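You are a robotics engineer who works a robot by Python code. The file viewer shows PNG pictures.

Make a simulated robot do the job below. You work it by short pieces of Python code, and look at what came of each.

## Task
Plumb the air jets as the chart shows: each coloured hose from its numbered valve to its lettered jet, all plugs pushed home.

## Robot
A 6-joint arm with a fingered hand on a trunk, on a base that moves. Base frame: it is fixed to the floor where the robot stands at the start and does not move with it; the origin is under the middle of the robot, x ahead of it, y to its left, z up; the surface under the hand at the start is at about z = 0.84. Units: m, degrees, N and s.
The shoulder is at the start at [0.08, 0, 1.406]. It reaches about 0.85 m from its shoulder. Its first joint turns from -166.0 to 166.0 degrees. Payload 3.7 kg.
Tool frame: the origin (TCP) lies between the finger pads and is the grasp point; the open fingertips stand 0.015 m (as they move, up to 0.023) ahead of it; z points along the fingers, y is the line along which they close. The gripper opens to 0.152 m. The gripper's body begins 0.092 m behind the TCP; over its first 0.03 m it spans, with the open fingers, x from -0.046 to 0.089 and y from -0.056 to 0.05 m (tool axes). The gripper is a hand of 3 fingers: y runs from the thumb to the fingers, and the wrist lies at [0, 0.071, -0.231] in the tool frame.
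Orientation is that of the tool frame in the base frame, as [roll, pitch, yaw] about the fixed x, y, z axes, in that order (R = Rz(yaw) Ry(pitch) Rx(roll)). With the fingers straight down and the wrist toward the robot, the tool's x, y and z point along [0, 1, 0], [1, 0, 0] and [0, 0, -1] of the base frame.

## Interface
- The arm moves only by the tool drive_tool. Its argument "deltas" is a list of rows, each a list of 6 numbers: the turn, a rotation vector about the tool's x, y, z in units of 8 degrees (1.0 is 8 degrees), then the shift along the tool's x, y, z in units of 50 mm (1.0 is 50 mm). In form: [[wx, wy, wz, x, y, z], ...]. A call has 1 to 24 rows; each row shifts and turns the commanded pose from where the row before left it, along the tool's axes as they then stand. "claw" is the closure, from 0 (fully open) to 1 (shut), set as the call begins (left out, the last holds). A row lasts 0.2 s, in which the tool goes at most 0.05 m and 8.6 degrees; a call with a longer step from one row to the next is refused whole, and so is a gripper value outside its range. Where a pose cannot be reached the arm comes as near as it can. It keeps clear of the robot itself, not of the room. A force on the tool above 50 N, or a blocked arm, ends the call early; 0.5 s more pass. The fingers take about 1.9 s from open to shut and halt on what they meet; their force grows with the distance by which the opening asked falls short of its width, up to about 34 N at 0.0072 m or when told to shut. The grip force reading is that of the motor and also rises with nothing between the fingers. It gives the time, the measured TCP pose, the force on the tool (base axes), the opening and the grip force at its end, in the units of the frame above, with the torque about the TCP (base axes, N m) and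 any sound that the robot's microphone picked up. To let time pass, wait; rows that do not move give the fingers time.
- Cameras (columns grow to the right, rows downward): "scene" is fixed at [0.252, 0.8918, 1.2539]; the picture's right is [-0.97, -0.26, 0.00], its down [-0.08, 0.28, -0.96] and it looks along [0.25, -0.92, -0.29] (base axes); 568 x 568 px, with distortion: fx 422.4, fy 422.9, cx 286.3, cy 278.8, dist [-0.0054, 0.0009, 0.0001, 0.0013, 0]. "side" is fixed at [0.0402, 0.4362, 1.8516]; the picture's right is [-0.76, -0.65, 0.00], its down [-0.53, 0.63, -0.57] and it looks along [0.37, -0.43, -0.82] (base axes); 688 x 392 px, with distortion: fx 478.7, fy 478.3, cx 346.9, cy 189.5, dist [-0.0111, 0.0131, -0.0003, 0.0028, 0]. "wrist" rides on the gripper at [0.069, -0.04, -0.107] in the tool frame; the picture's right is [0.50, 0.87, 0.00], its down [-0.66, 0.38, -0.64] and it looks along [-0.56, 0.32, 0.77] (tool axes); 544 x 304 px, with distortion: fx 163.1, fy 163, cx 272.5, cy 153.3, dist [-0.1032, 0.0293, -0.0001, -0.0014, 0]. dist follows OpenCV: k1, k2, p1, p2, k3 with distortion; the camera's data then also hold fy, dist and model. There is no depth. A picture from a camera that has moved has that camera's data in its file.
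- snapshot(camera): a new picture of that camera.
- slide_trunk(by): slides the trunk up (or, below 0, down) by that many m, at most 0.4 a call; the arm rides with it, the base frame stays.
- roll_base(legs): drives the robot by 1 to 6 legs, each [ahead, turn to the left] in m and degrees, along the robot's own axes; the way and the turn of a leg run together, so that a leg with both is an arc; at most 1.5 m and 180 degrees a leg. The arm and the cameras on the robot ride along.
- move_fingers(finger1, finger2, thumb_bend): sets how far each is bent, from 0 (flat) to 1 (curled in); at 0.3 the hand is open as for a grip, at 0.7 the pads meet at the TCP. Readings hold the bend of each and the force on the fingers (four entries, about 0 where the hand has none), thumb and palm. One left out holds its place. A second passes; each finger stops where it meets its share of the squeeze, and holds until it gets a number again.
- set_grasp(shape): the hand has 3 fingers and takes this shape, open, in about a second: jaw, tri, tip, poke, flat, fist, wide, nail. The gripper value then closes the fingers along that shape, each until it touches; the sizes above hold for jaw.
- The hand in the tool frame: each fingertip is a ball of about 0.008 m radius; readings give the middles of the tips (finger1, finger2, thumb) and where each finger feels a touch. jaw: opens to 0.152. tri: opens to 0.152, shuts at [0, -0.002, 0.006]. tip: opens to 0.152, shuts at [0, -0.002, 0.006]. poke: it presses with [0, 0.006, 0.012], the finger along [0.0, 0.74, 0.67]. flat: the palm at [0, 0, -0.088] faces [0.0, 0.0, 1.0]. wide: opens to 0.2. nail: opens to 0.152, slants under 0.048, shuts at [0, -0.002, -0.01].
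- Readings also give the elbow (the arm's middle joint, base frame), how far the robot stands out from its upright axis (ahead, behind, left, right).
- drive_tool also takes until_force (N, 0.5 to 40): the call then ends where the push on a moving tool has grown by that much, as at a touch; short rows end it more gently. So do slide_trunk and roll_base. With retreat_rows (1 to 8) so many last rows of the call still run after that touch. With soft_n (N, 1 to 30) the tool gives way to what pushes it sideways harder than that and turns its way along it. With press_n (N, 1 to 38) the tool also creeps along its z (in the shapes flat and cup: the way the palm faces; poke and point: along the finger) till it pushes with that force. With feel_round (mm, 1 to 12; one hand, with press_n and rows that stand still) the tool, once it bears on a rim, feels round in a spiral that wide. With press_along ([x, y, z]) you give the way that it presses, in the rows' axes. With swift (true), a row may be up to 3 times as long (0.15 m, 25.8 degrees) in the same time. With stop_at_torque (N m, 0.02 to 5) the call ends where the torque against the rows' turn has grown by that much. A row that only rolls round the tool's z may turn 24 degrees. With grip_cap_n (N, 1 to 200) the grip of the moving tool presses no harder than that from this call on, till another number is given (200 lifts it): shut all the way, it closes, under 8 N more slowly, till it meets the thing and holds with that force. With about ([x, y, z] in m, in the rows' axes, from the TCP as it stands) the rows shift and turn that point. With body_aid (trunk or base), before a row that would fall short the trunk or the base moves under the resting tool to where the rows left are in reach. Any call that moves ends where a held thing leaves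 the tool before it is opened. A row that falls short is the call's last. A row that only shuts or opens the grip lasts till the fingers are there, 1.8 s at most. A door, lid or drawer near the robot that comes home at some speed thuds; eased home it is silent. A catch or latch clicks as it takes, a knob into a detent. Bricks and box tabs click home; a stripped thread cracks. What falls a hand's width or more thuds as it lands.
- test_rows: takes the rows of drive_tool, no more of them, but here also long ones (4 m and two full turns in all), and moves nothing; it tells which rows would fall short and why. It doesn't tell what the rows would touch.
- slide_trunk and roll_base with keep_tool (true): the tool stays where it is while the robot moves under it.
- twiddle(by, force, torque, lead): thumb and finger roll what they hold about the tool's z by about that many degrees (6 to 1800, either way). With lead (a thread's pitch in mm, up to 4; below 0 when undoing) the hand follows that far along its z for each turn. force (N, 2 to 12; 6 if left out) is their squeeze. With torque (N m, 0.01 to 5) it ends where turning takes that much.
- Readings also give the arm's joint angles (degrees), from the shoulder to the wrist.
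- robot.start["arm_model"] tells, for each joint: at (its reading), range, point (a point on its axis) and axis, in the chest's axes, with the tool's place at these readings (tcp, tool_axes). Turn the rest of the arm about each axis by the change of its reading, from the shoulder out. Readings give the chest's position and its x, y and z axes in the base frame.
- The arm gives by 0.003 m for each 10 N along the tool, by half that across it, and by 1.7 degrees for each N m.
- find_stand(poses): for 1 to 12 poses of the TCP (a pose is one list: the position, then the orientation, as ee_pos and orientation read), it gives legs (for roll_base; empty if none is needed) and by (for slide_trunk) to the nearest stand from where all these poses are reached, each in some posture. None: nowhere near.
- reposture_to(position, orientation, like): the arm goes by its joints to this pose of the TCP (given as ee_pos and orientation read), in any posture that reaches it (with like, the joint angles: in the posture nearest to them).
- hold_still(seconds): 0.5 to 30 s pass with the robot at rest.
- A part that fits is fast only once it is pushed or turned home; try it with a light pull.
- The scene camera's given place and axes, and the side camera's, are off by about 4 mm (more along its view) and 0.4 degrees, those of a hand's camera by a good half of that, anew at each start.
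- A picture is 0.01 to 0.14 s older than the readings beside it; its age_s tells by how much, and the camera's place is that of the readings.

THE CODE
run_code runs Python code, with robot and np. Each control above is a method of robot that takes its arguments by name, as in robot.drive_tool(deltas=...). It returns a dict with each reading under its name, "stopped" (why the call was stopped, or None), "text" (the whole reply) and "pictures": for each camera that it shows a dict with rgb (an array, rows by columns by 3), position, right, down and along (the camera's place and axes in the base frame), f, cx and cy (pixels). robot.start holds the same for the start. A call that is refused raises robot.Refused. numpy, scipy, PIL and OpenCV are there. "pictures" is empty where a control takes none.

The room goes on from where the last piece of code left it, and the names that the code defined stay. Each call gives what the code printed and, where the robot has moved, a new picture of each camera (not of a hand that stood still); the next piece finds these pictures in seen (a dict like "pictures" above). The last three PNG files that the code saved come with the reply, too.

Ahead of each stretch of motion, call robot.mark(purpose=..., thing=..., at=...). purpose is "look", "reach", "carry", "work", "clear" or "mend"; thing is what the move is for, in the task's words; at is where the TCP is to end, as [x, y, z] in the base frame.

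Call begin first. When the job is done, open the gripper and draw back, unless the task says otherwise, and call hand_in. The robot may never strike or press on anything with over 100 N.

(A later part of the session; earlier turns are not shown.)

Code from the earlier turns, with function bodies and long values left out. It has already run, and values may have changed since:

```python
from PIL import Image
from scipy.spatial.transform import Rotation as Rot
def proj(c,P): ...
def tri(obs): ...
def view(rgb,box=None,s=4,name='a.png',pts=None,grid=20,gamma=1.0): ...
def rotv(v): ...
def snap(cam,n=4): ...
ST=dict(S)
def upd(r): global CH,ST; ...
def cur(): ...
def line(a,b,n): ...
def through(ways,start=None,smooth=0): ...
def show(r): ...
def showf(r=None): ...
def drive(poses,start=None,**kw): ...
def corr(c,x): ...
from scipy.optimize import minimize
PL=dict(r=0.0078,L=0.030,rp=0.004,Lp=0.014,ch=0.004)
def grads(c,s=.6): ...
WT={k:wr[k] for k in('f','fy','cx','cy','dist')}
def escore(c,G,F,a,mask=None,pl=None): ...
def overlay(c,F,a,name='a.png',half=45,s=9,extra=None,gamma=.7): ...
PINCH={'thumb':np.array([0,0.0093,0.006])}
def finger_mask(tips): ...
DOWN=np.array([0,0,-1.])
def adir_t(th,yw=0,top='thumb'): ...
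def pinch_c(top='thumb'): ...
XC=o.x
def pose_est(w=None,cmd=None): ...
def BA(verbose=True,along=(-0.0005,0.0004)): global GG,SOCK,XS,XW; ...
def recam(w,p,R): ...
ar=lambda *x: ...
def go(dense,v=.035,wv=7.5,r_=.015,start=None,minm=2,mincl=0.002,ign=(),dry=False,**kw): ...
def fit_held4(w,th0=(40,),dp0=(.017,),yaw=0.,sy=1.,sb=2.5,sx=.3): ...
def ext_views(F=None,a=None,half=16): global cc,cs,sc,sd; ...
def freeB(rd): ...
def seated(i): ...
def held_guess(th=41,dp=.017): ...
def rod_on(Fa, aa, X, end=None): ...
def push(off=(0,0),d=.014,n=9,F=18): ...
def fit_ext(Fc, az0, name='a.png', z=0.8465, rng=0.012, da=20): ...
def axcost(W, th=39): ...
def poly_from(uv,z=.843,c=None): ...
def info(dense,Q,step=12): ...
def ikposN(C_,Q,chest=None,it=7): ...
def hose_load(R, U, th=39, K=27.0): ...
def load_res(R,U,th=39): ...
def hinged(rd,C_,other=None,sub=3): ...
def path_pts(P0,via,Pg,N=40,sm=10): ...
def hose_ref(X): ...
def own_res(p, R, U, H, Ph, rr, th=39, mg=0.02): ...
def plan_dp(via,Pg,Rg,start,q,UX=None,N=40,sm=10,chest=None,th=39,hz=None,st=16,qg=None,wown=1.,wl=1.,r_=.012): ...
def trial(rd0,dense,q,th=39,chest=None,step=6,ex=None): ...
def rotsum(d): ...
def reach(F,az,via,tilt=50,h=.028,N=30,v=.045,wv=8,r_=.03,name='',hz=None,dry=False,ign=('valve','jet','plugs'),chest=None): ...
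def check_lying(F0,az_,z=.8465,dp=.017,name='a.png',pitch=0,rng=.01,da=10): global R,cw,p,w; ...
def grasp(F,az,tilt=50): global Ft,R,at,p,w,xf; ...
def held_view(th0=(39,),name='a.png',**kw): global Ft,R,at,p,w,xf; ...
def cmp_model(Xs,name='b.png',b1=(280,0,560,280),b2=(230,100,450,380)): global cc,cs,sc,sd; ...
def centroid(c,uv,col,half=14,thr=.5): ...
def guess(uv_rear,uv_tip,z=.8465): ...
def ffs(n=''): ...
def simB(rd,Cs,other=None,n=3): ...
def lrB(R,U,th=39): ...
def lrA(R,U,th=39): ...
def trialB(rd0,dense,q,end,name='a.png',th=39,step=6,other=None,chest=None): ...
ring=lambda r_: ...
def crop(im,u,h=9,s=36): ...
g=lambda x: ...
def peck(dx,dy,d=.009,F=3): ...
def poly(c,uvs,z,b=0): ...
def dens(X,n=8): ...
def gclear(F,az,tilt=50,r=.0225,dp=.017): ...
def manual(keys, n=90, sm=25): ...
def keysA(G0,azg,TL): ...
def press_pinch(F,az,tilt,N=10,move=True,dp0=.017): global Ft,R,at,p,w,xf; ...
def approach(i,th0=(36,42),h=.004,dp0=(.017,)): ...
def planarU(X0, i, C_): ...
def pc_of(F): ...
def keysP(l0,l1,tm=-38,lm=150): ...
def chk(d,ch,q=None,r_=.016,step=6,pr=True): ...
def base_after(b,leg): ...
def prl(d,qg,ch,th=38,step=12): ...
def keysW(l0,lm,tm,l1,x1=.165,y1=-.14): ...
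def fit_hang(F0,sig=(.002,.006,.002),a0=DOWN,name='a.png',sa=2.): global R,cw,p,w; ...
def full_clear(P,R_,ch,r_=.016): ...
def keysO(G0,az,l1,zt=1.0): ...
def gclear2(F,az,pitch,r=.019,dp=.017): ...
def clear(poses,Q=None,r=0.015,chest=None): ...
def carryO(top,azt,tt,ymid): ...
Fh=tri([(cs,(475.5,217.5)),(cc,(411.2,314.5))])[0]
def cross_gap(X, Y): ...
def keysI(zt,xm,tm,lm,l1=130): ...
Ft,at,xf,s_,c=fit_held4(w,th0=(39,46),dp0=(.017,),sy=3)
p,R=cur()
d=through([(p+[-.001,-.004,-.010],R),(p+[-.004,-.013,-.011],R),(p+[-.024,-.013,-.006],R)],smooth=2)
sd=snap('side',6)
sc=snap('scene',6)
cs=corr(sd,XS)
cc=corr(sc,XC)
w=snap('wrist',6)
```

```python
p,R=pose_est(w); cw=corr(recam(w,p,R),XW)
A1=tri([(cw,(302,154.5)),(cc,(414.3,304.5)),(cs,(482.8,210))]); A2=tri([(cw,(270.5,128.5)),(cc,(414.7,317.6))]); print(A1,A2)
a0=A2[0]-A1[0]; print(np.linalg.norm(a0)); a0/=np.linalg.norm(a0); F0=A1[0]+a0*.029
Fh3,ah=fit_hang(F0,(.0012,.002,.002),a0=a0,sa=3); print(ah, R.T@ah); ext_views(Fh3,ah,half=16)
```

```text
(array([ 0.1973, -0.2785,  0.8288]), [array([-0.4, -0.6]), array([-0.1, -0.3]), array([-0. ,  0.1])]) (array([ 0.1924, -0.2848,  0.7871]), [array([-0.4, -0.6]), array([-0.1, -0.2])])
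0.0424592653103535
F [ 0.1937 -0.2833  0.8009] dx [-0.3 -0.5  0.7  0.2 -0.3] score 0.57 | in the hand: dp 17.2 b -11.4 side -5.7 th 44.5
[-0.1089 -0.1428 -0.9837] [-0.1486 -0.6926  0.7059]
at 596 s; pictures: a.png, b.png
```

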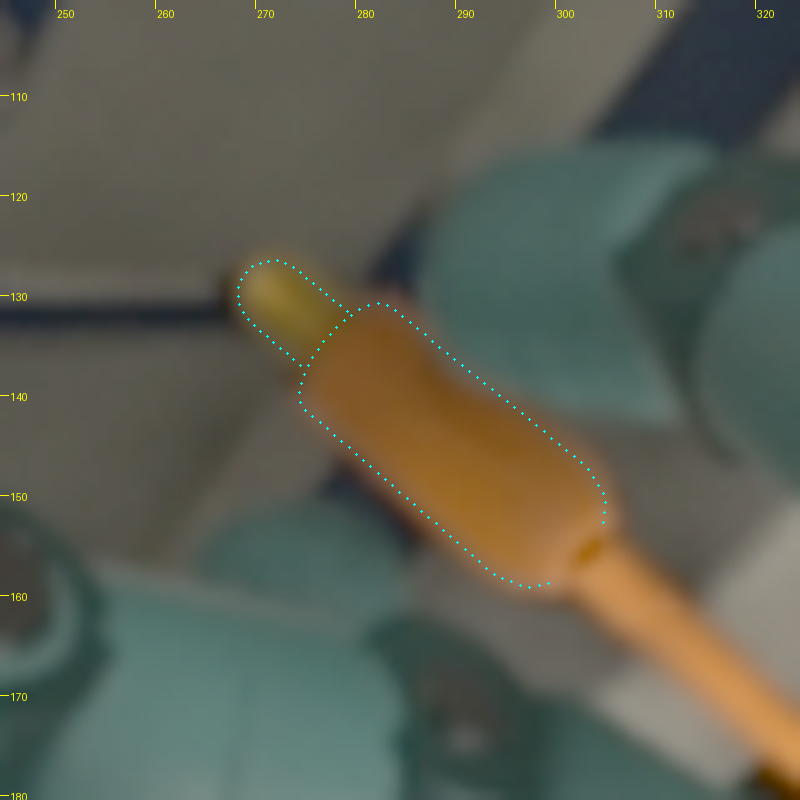

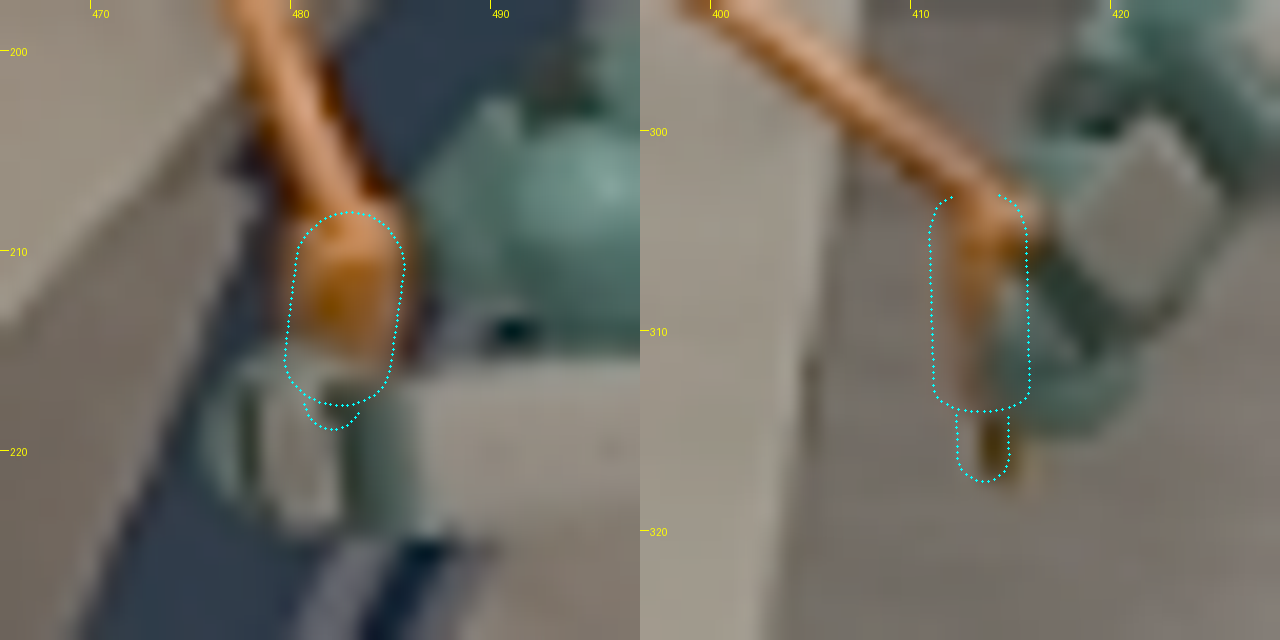

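```python
def hang_pose(F,a,R0,b=-.002,dp=.017,th=38.5,c=ar(0,.009,.0057)):
    a_=adir_t(th); v=np.cross(R0@a_,a); R2=rotv(v/np.linalg.norm(v)*np.arcsin(np.linalg.norm(v)))@R0
    return F-R2@(c+a_*dp+adir_t(th+90)*b),R2
Pg,Rg=hang_pose(Fh3,ah,R,-.0025)
mid=line((p,R),(Pg,Rg),2)[0]; d=through([(Pg-Rg@adir_t(128.5)*-.008,Rg),(Pg,Rg)],start=(p,R),smooth=1)
r=go(d,.005,4,r_=.02,start=(p,R),ign=('table',))
r=upd(robot.move_fingers(finger1=.658,finger2=.658)); showf()
Fh4,ah4=fit_hang(Fh3,(.0012,.002,.002),a0=ah,sa=3); ext_views(Fh4,ah4,half=16)
```

```text
rows 6 margin 26.2 step 3.3 q3min 84 {'table': (0.0107, 5, 5), 'column': (0.0588, 0, 16)} qend [-12.  -5.  84.  -6. -89.  18.]
t 597.6 stop None pos [0.182, -0.2804, 0.8179] rpy [147.5, 8.5, 87.6] F [-0.5, 0.7, -0.2] w 0.0382 ff 0.0 q [-11.6, -5.3, 0.0, 84.5, -5.9, -88.9, 17.8] chest [-0.2074, -0.3099, 1.4748]
bend [0.65, 0.65, 0.99] forces [0.0, 0.0, 0.1, 0.1, 0.0, 0.1] tips [[0.0166, 0.0091, 0.0063], [-0.0146, 0.0091, 0.0055], [-0.0002, 0.0301, -0.0404]] {}
F [ 0.1932 -0.285   0.8004] dx [-0.5 -1.7 -0.5 -0.8  0.5] score 0.58 | in the hand: dp 17.8 b -2.4 side -3.0 th 38.9
at 599 s; pictures: scene, wrist, side, a.png, b.png
```

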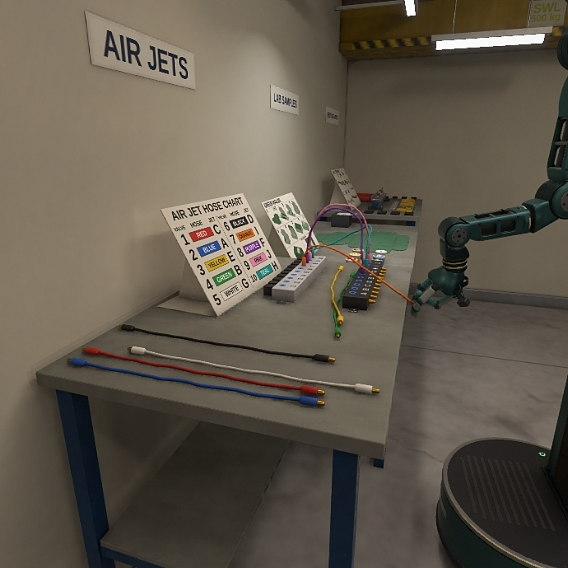

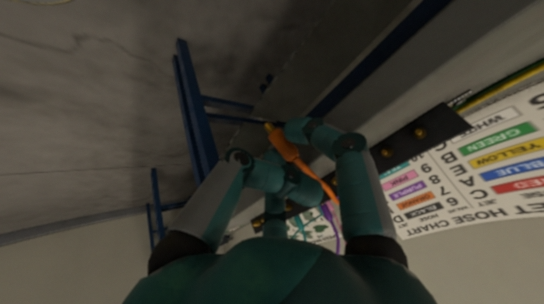

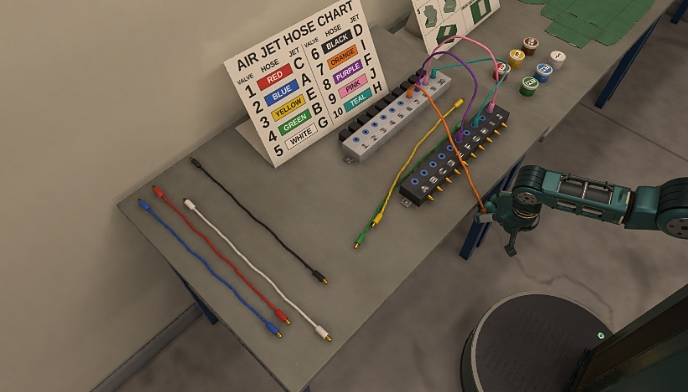

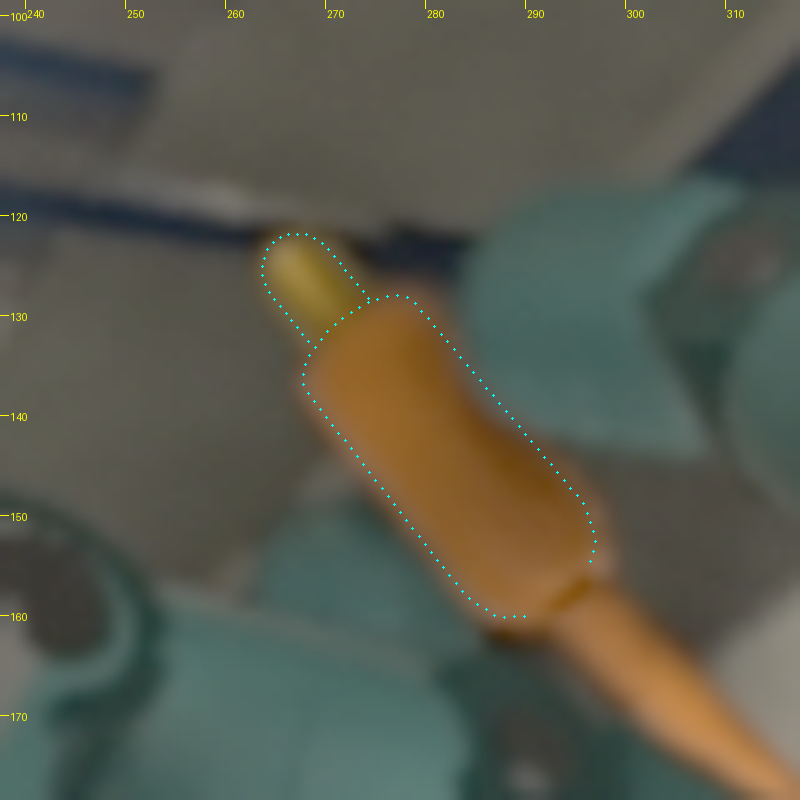

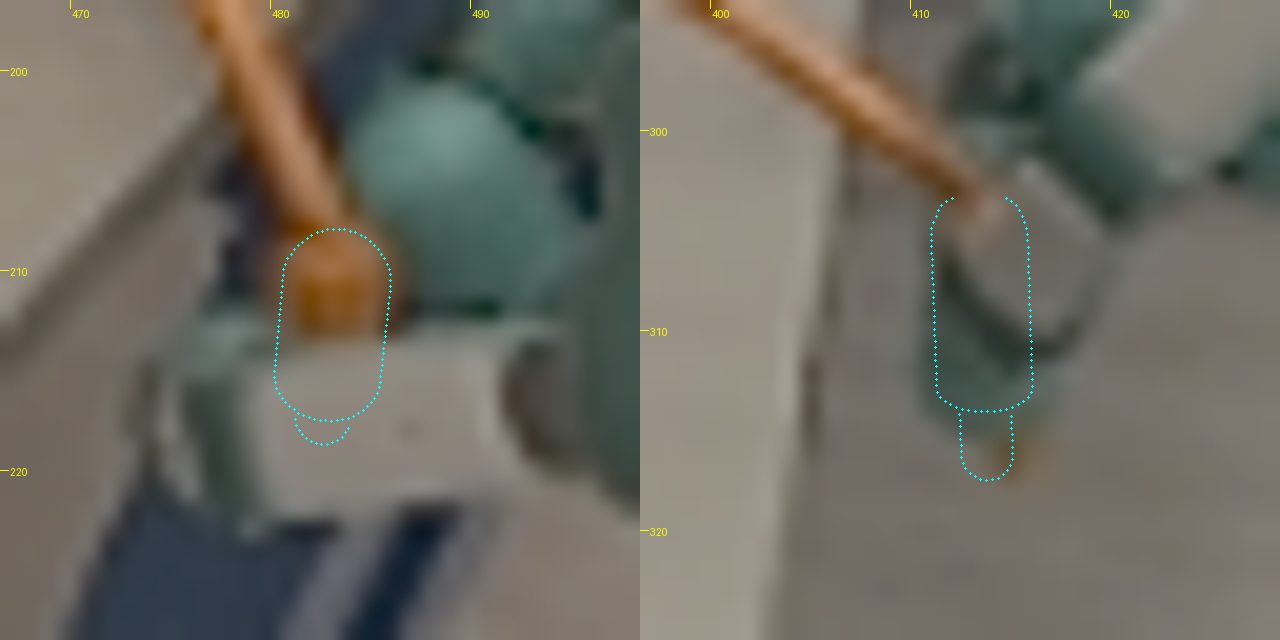

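```python
import inspect
show(ST); showf()
Fh2,ah2=fit_hang(Fh,a0=ah if 'ah' in globals() else DOWN)
print(Fh,Fh2,ah2)
view(w['rgb'],s=2,name='b.png')
sc=snap('scene',4); view(sc['rgb'],s=1.6,name='c.png')
```

```text
t 598.7 stop None pos [0.1823, -0.2803, 0.8178] rpy [147.5, 8.5, 87.6] F [-0.2, 0.3, -0.7] w 0.0378 ff 0.1 q [-11.6, -5.3, 0.0, 84.5, -5.9, -88.9, 17.8] chest [-0.2073, -0.3099, 1.4748]
bend [0.65, 0.65, 0.99] forces [0.0, 0.0, 0.1, 0.1, 0.0, 0.1] tips [[0.0166, 0.0091, 0.0063], [-0.0146, 0.0091, 0.0055], [-0.0002, 0.0301, -0.0404]] {}
F [ 0.2035 -0.278   0.803 ] dx [  0.  -12.1   0.9  -3.1   2.4] score 0.38 | in the hand: dp 12.4 b -12.3 side 4.0 th 40.7
[ 0.2035 -0.266   0.8021] [ 0.2035 -0.278   0.803 ] [-0.1505 -0.1961 -0.969 ]
at 599 s; pictures: a.png, b.png, c.png
```

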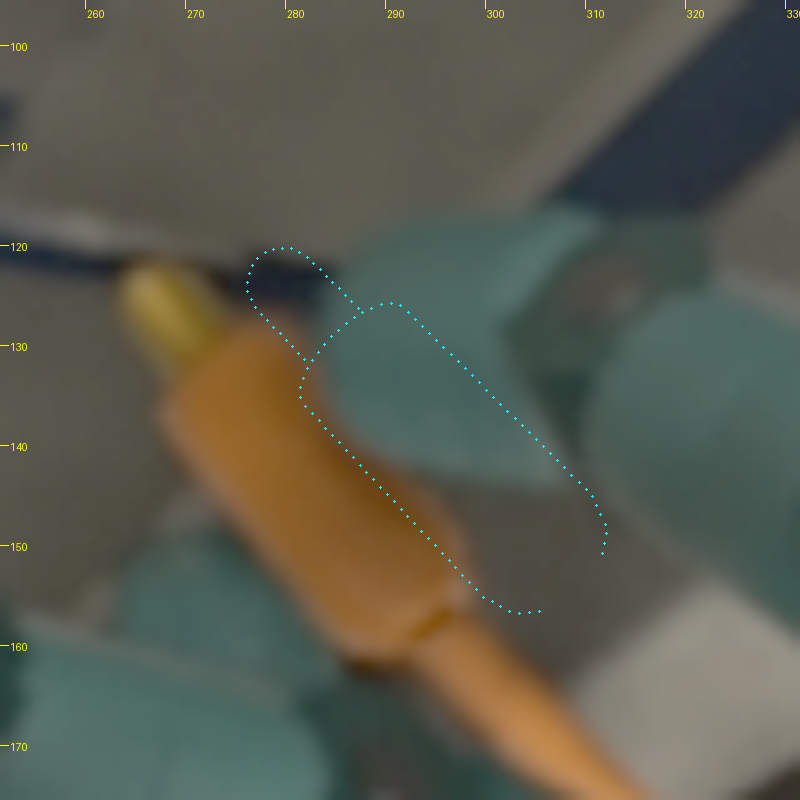

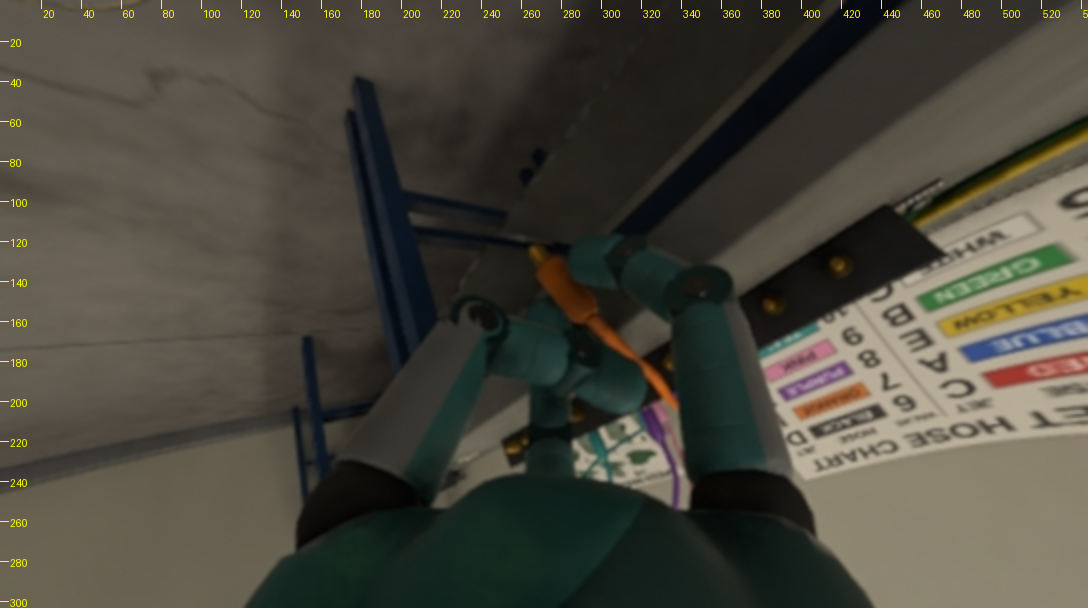

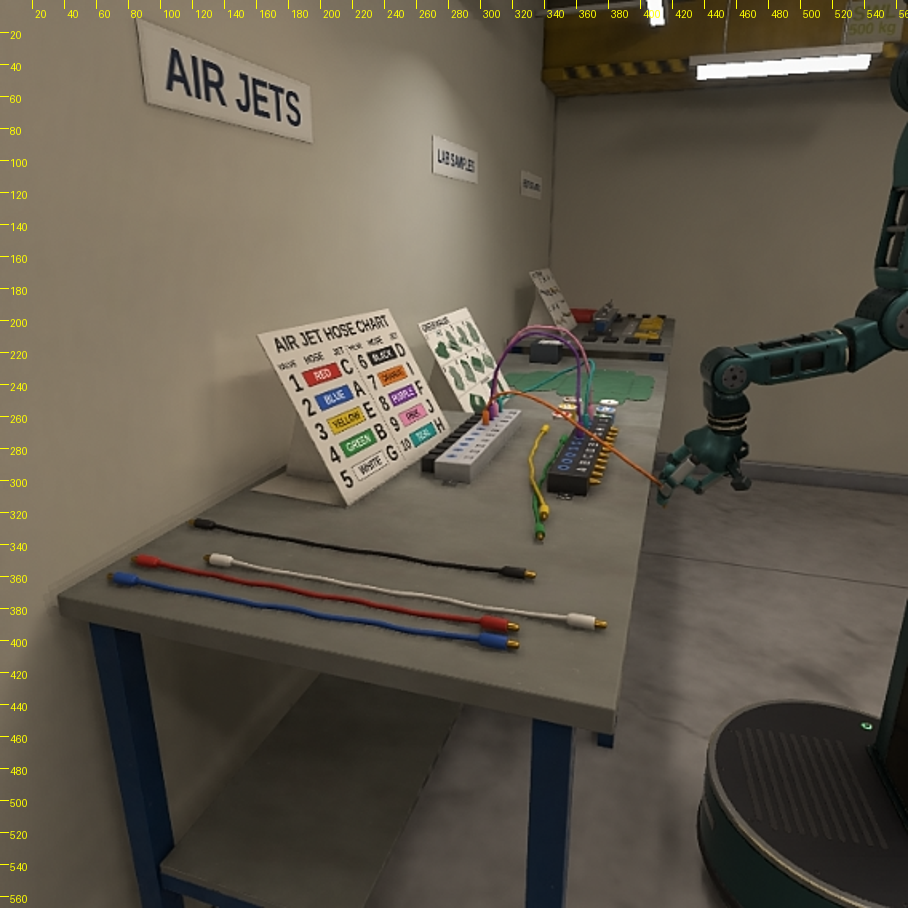

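```python
p,R=pose_est()
a_=adir_t(38.9); F0=p+R@(pinch_c()+a_*.0178+adir_t(128.9)*-.0024+ar(-.003,0,0)); print(F0,R@a_)
Fh,ah=fit_hang(F0,sig=(.002,.002,.002),a0=R@a_)
print(pinch_c(), ST['fingertips'])
```

```text
[ 0.1929 -0.2857  0.8006] [-0.1175 -0.1421 -0.9829]
F [ 0.1935 -0.2853  0.8002] dx [ 0.6  0.4 -0.4 -0.4  0. ] score 0.59 | in the hand: dp 18.0 b -2.7 side -3.3 th 38.9
[0.001  0.0091 0.0059] [[0.0166, 0.0091, 0.0063], [-0.0146, 0.0091, 0.0055], [-0.0002, 0.0301, -0.0404]]
at 599 s; pictures: a.png
```

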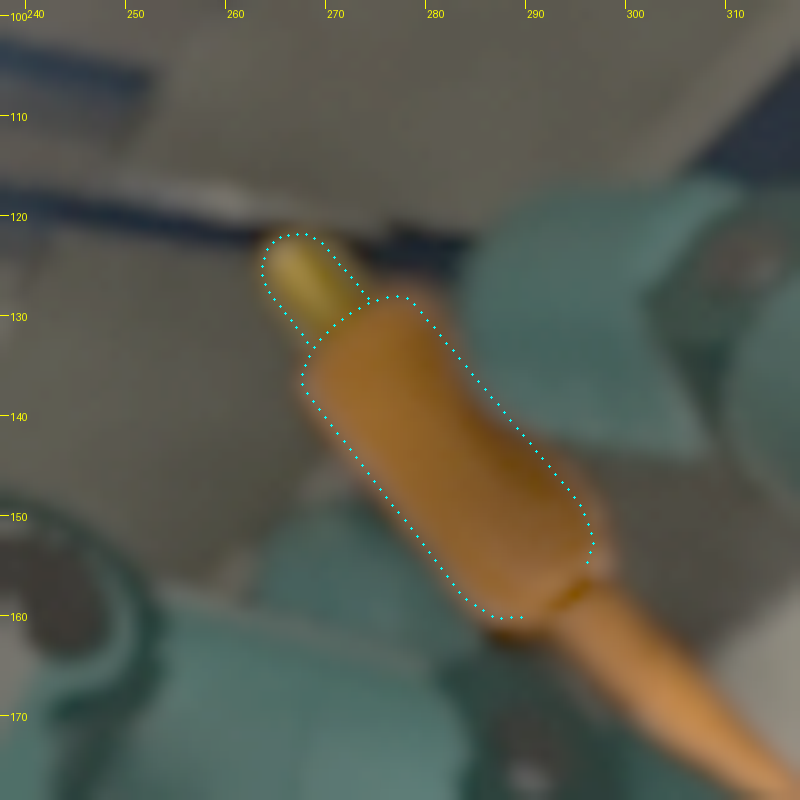

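```python
print(PL)
sc=snap('scene',16); sd=snap('side',16)
cc=corr(sc,XC); cc['cx']+=1; cs=corr(sd,XS)
tips=[p+R@np.array(t) for t in ST['fingertips']]
pts=np.array(tips+[Fh,Fh-ah*.03,Fh+ah*PL['Lp']])
u=proj(cc,pts); m=u[3]; view(cc['rgb'],(m[0]-22,m[1]-28,m[0]+22,m[1]+16),s=18,name='a.png',pts=u,grid=10,gamma=.6)
u=proj(cs,pts); m=u[3]; print(u); view(cs['rgb'],(m[0]-28,m[1]-28,m[0]+28,m[1]+20),s=16,name='b.png',pts=u,grid=10,gamma=.6)
```

```text
{'r': 0.0065, 'L': 0.03, 'rp': 0.0035, 'Lp': 0.0145, 'ch': 0.0045}
[[479.5879 217.5401]
 [487.1046 208.8843]
 [489.3237 205.6193]
 [482.8251 215.2213]
 [483.4443 209.406 ]
 [482.5347 217.9477]]
at 599 s; pictures: a.png, b.png
```

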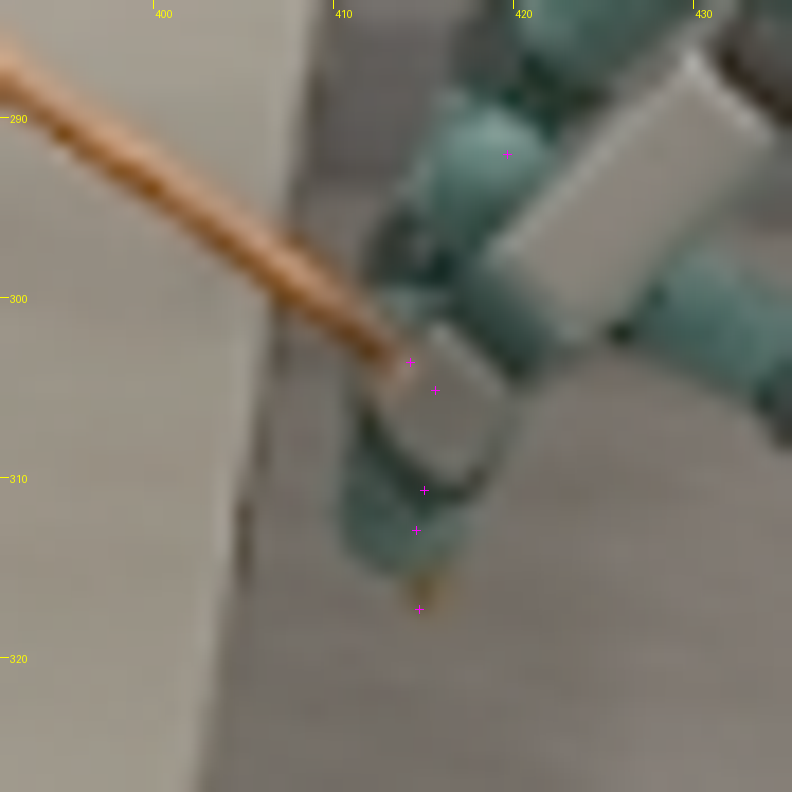

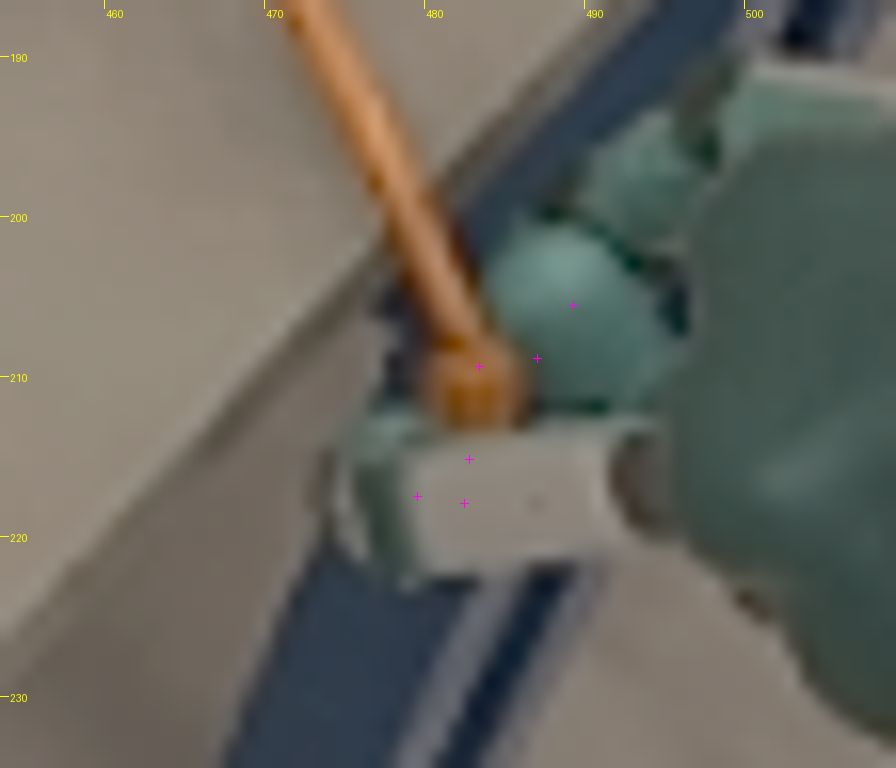

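```python
c=corr(WT,XW); c['rgb']=w['rgb']; mk=finger_mask(ST['fingertips']); C0=pinch_c(); G=grads(c)
ims=[]
for side in (-3.3,-1.5,0,1.5):
    def un(x):
        a=adir_t(x[0],x[3]); b=adir_t(x[0]+90,0)
        return C0+a*x[1]/1000+b*x[2]/1000+ar(side/1000,0,0),a
    def f(x): return -escore(c,G,*un(x),mk)+.001*(x[3]/2)**2
    rs=[minimize(f,x0,method='Nelder-Mead',options=dict(xatol=.03,fatol=1e-5,initial_simplex=x0+np.vstack([np.zeros(4),np.diag([3,1.5,1,1.])]))) for x0 in [np.array([39,d,b0,0.]) for d in (15,18) for b0 in (-3,0,2,4)]]
    o=min(rs,key=lambda o:o.fun); print(side,np.round(o.x,1),round(-o.fun,3))
    ims.append(overlay(c,*un(o.x),None,half=28,s=9,gamma=.5))
W=Image.new('RGB',(ims[0].width*2,ims[0].height*2))
for i,im in enumerate(ims): W.paste(im,((i%2)*ims[0].width,(i//2)*ims[0].height))
W.save('a.png')
```

```text
-3.3 [38.3 18.8 -3.3 -1.3] 0.588
-1.5 [38.6 16.5 -0.1 -0.4] 0.586
0 [36.1 15.   2.3 -2. ] 0.582
1.5 [36.2 13.3  4.2 -2.3] 0.578
at 599 s; pictures: a.png
```

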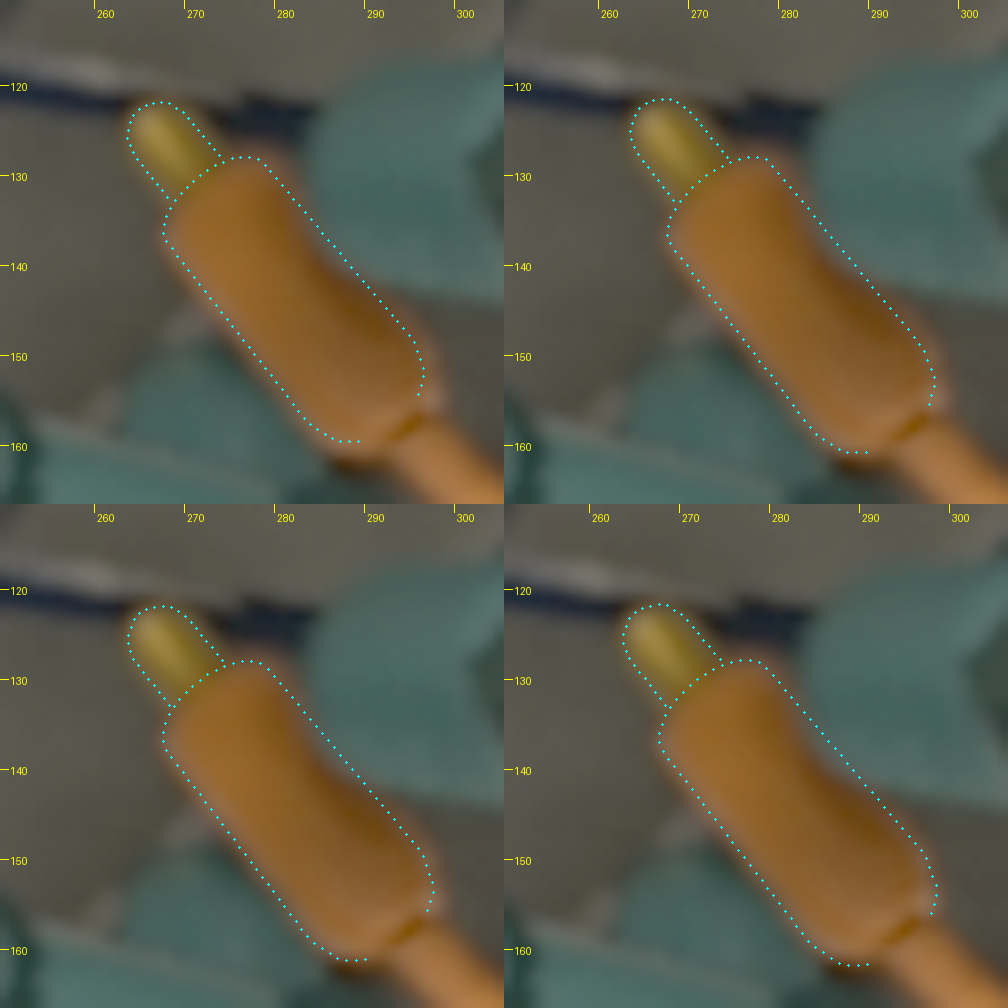

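```python
p,R=cur(); d=R@(adir_t(128)*.0029-adir_t(38)*.001)
robot.mark(purpose='mend',thing='pinch the hanging orange plug',at=[float(v) for v in p+d])
r=drive([(p+d/2,R),(p+d,R),(p+d,R)]); showf()
w=snap('wrist',8)
c=corr(WT,XW); c['rgb']=w['rgb']; mk=finger_mask(ST['fingertips']); C0=pinch_c(); G=grads(c)
def fit_open(sides=(-1.5,0,1.5),th=39):
    global c
    c=corr(WT,XW); c['rgb']=w['rgb']; mk=finger_mask(ST['fingertips']); C0=pinch_c(); G=grads(c); ims=[]
    for side in sides:
        def un(x):
            a=adir_t(x[0],x[3]); b=adir_t(x[0]+90,0)
            return C0+a*x[1]/1000+b*x[2]/1000+ar(side/1000,0,0),a
        def f(x): return -escore(c,G,*un(x),mk)+.001*(x[3]/2)**2
        rs=[minimize(f,x0,method='Nelder-Mead',options=dict(xatol=.03,fatol=1e-5,initial_simplex=x0+np.vstack([np.zeros(4),np.diag([3,1.5,1,1.])]))) for x0 in [np.array([th,d,b0,0.]) for d in (15,18) for b0 in (-4,-2,0,2,4)]]
        o=min(rs,key=lambda o:o.fun); print('side',side,'th,dp,b,yaw',np.round(o.x,1),round(-o.fun,3))
        ims.append(overlay(c,*un(o.x),None,half=28,s=7,gamma=.5))
    W=Image.new('RGB',(ims[0].width*len(ims),ims[0].height))
    for i,im in enumerate(ims): W.paste(im,(i*ims[0].width,0))
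    W.save('a.png')
fit_open()
```

```text
t 599.4 stop None pos [0.1803, -0.2795, 0.8194] rpy [147.5, 8.5, 87.6] F [-0.2, 0.6, 0.8] w 0.0378 ff 0.1 q [-11.8, -5.8, 0.0, 85.3, -5.9, -89.3, 18.0] chest [-0.2075, -0.3099, 1.4748]
bend [0.65, 0.65, 0.99] forces [0.1, 0.0, 0.0, 0.0, 0.1, 0.0] tips [[0.0166, 0.0091, 0.0063], [-0.0146, 0.0091, 0.0055], [-0.0002, 0.0301, -0.0404]] {}
side -1.5 th,dp,b,yaw [37.3 17.9 -3.6 -0.4] 0.566
side 0 th,dp,b,yaw [36.8 16.  -1.  -0.3] 0.565
side 1.5 th,dp,b,yaw [35.5 14.4  1.4 -1. ] 0.562
at 600 s; pictures: scene, wrist, side, a.png
```

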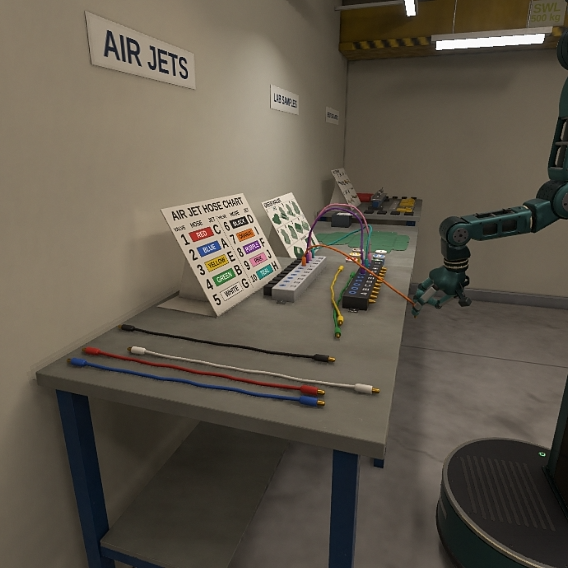

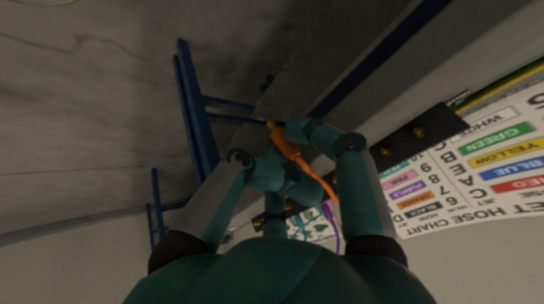

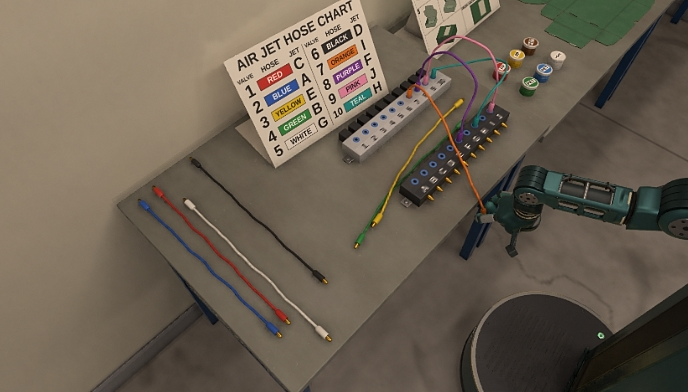

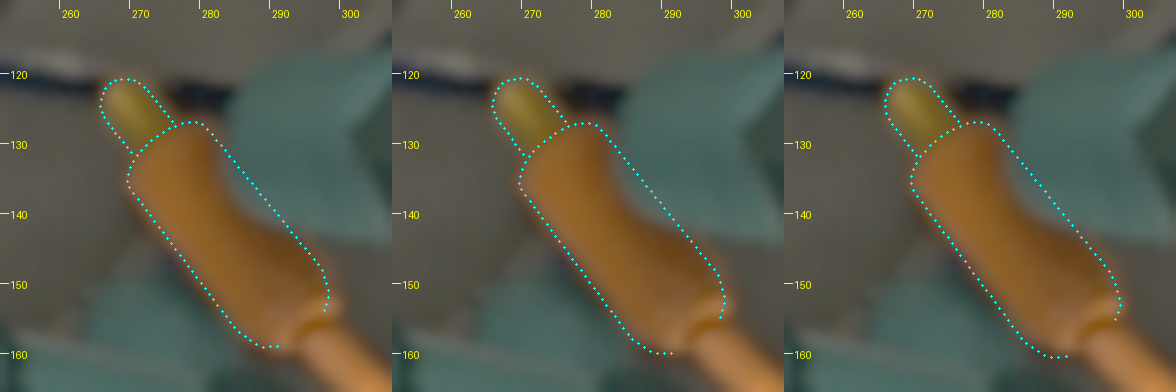

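```python
r=upd(robot.move_fingers(finger1=1,finger2=1)); showf()
w=snap('wrist',6); Ft,at,xf,s_,c=fit_held4(w,th0=(34,40),dp0=(.015,.018),yaw=0); print(np.round(xf,1),round(s_,2)); overlay(c,Ft,at,'a.png',half=36,s=11,gamma=.55)
```

```text
bend [0.69, 0.69, 1.0] forces [15.5, 15.1, 0.0, 0.1, 0.0, 0.1] tips [[0.0108, 0.0066, 0.0045], [-0.0113, 0.006, 0.004], [0.0008, 0.0294, -0.0422]] {'touch': [[0.0062, 0.0078, 0.0047], [-0.0064, 0.0078, 0.0045], None]}
[39.3 16.  -3.8 -0.3  0. ] 0.52
at 601 s; pictures: scene, wrist, side, a.png
```

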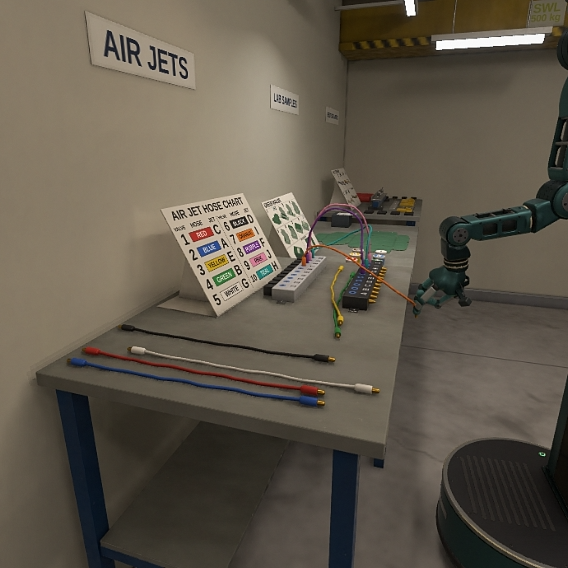

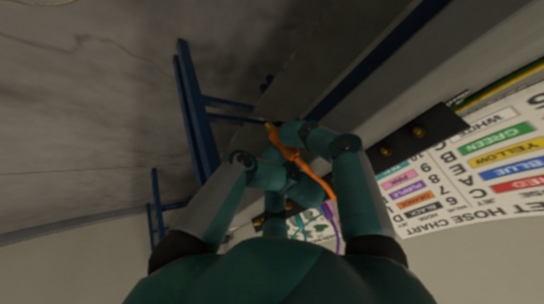

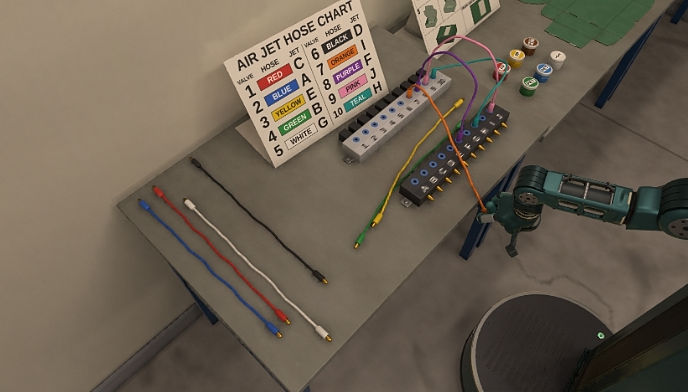

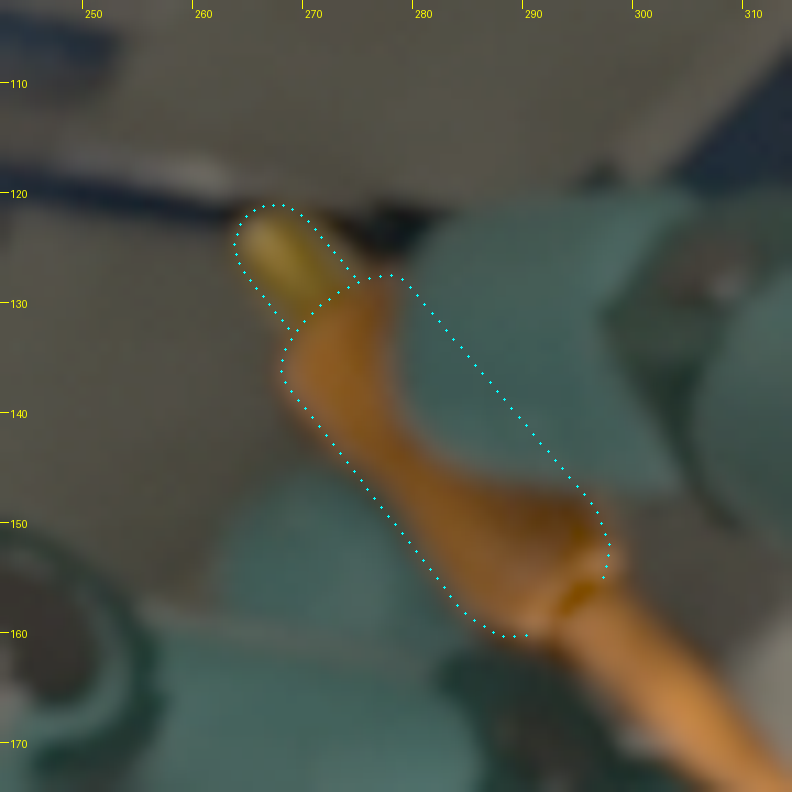

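```python
def blend_from(d,frac=.25):
    p0,R0=cur(); dp=p0-d[0][0]; rv=Rot.from_matrix(R0@d[0][1].T).as_rotvec(); n=len(d); out=[]
    for i,(P,Rr) in enumerate(d):
        u=min(1,i/(frac*n)); k=1-(3*u*u-2*u**3); Rn=rotv(rv*k)@Rr
        out.append((P+dp*k,Rn))
    return out
p,R=cur(); pc=p+R@PINCH['thumb']
K=keysI(1.08,.32,-58,150); K[0]=(pc,177,-32.5); print(K)
d=blend_from(manual(K),.2)
go(d,dry=True) is not None
```

```text
[(array([ 0.1909, -0.2803,  0.817 ]), 177, -32.5), (array([ 0.198, -0.268,  0.88 ]), 176, -38), (array([ 0.225, -0.29 ,  0.97 ]), 168, -44), (array([ 0.3  , -0.345,  1.06 ]), 158, -58), (array([ 0.32, -0.42,  1.08]), 150, -58), (array([ 0.315, -0.5  ,  1.06 ]), 145, -56), (array([ 0.32 , -0.515,  0.99 ]), 135, -46), (array([ 0.338, -0.505,  0.945]), 130, -39), (array([ 0.3493, -0.5036,  0.9223]), 130, -38)]
rows 18 margin 7.4 step 12.2 q3min 67 {'table': (0.0139, 0, 1), 'jet': (0.0383, 17, 0), 'plugs': (0.0131, 17, 0)} qend [ 19.  24.  68.   1. -93.  33.]
at 601 s; pictures: scene, wrist, side
```

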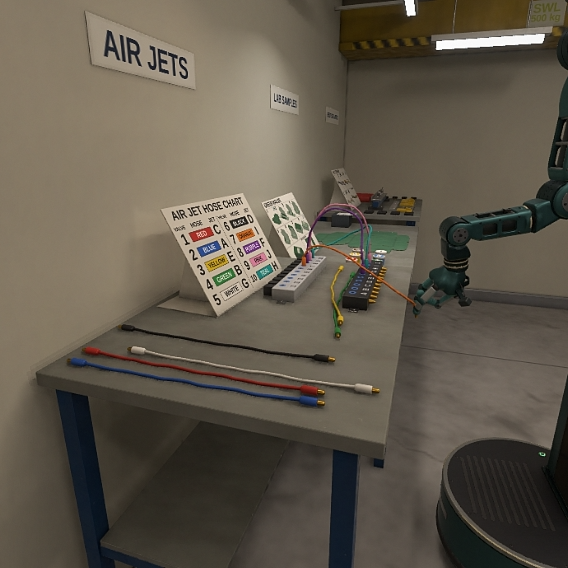

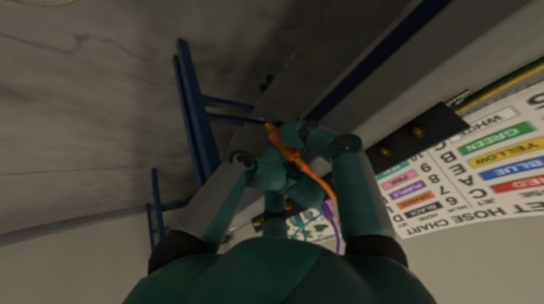

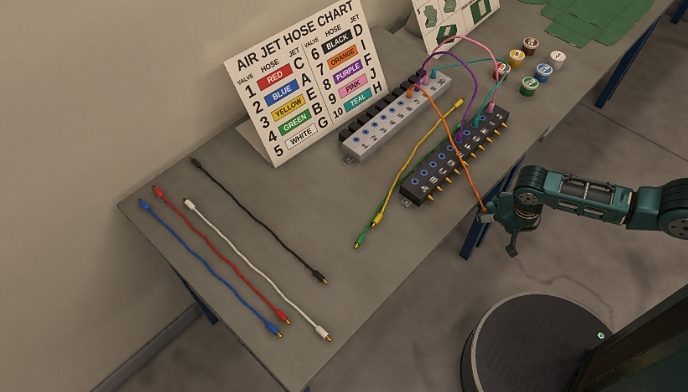

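```python
pcs=np.array([P+Rr@PINCH['thumb'] for P,Rr in d]); j=int(np.linalg.norm(pcs-ar(.30,-.35,1.06),axis=1).argmin()); print(j,len(d))
dI=d; jI=j
robot.mark(purpose='carry',thing='orange hose plug to jet I',at=[float(v) for v in d[-1][0]])
r=go(d[:j+1],v=.03); showf()
w=snap('wrist',6); Ft,at,xf,s_,c=fit_held4(w,th0=(34,40),dp0=(.015,.018),yaw=0); print(np.round(xf,1),round(s_,2))
sd=snap('side',6); sc=snap('scene',6)
view(sd['rgb'],(360,0,560,170),s=5,name='a.png',gamma=.8); view(sc['rgb'],(270,160,440,320),s=5,name='b.png',gamma=.8)
```

```text
44 90
rows 11 margin 9.2 step 7.8 q3min 88 {'table': (0.014, 0, 1), 'column': (0.0595, 3, 16)} qend [  -1.   -0.  122.   -8. -106.   23.]
t 603.7 stop None pos [0.2884, -0.3504, 1.0561] rpy [122.8, -0.2, 67.0] F [-0.2, 0.2, -0.3] w 0.0373 ff 14.8 q [-0.6, -0.7, 0.0, 122.5, -7.7, -106.0, 23.1] chest [-0.2076, -0.31, 1.4748]
bend [0.69, 0.69, 1.0] forces [15.2, 14.8, 0.1, 0.1, 0.1, 0.0] tips [[0.0108, 0.0066, 0.0045], [-0.0113, 0.006, 0.004], [0.0008, 0.0294, -0.0422]] {'touch': [[0.0063, 0.0082, 0.0053], [-0.0066, 0.0079, 0.0059], None]}
[37.6 15.6 -4.3 -0.3 -0.1] 0.56
at 604 s; pictures: scene, wrist, side, a.png, b.png
```

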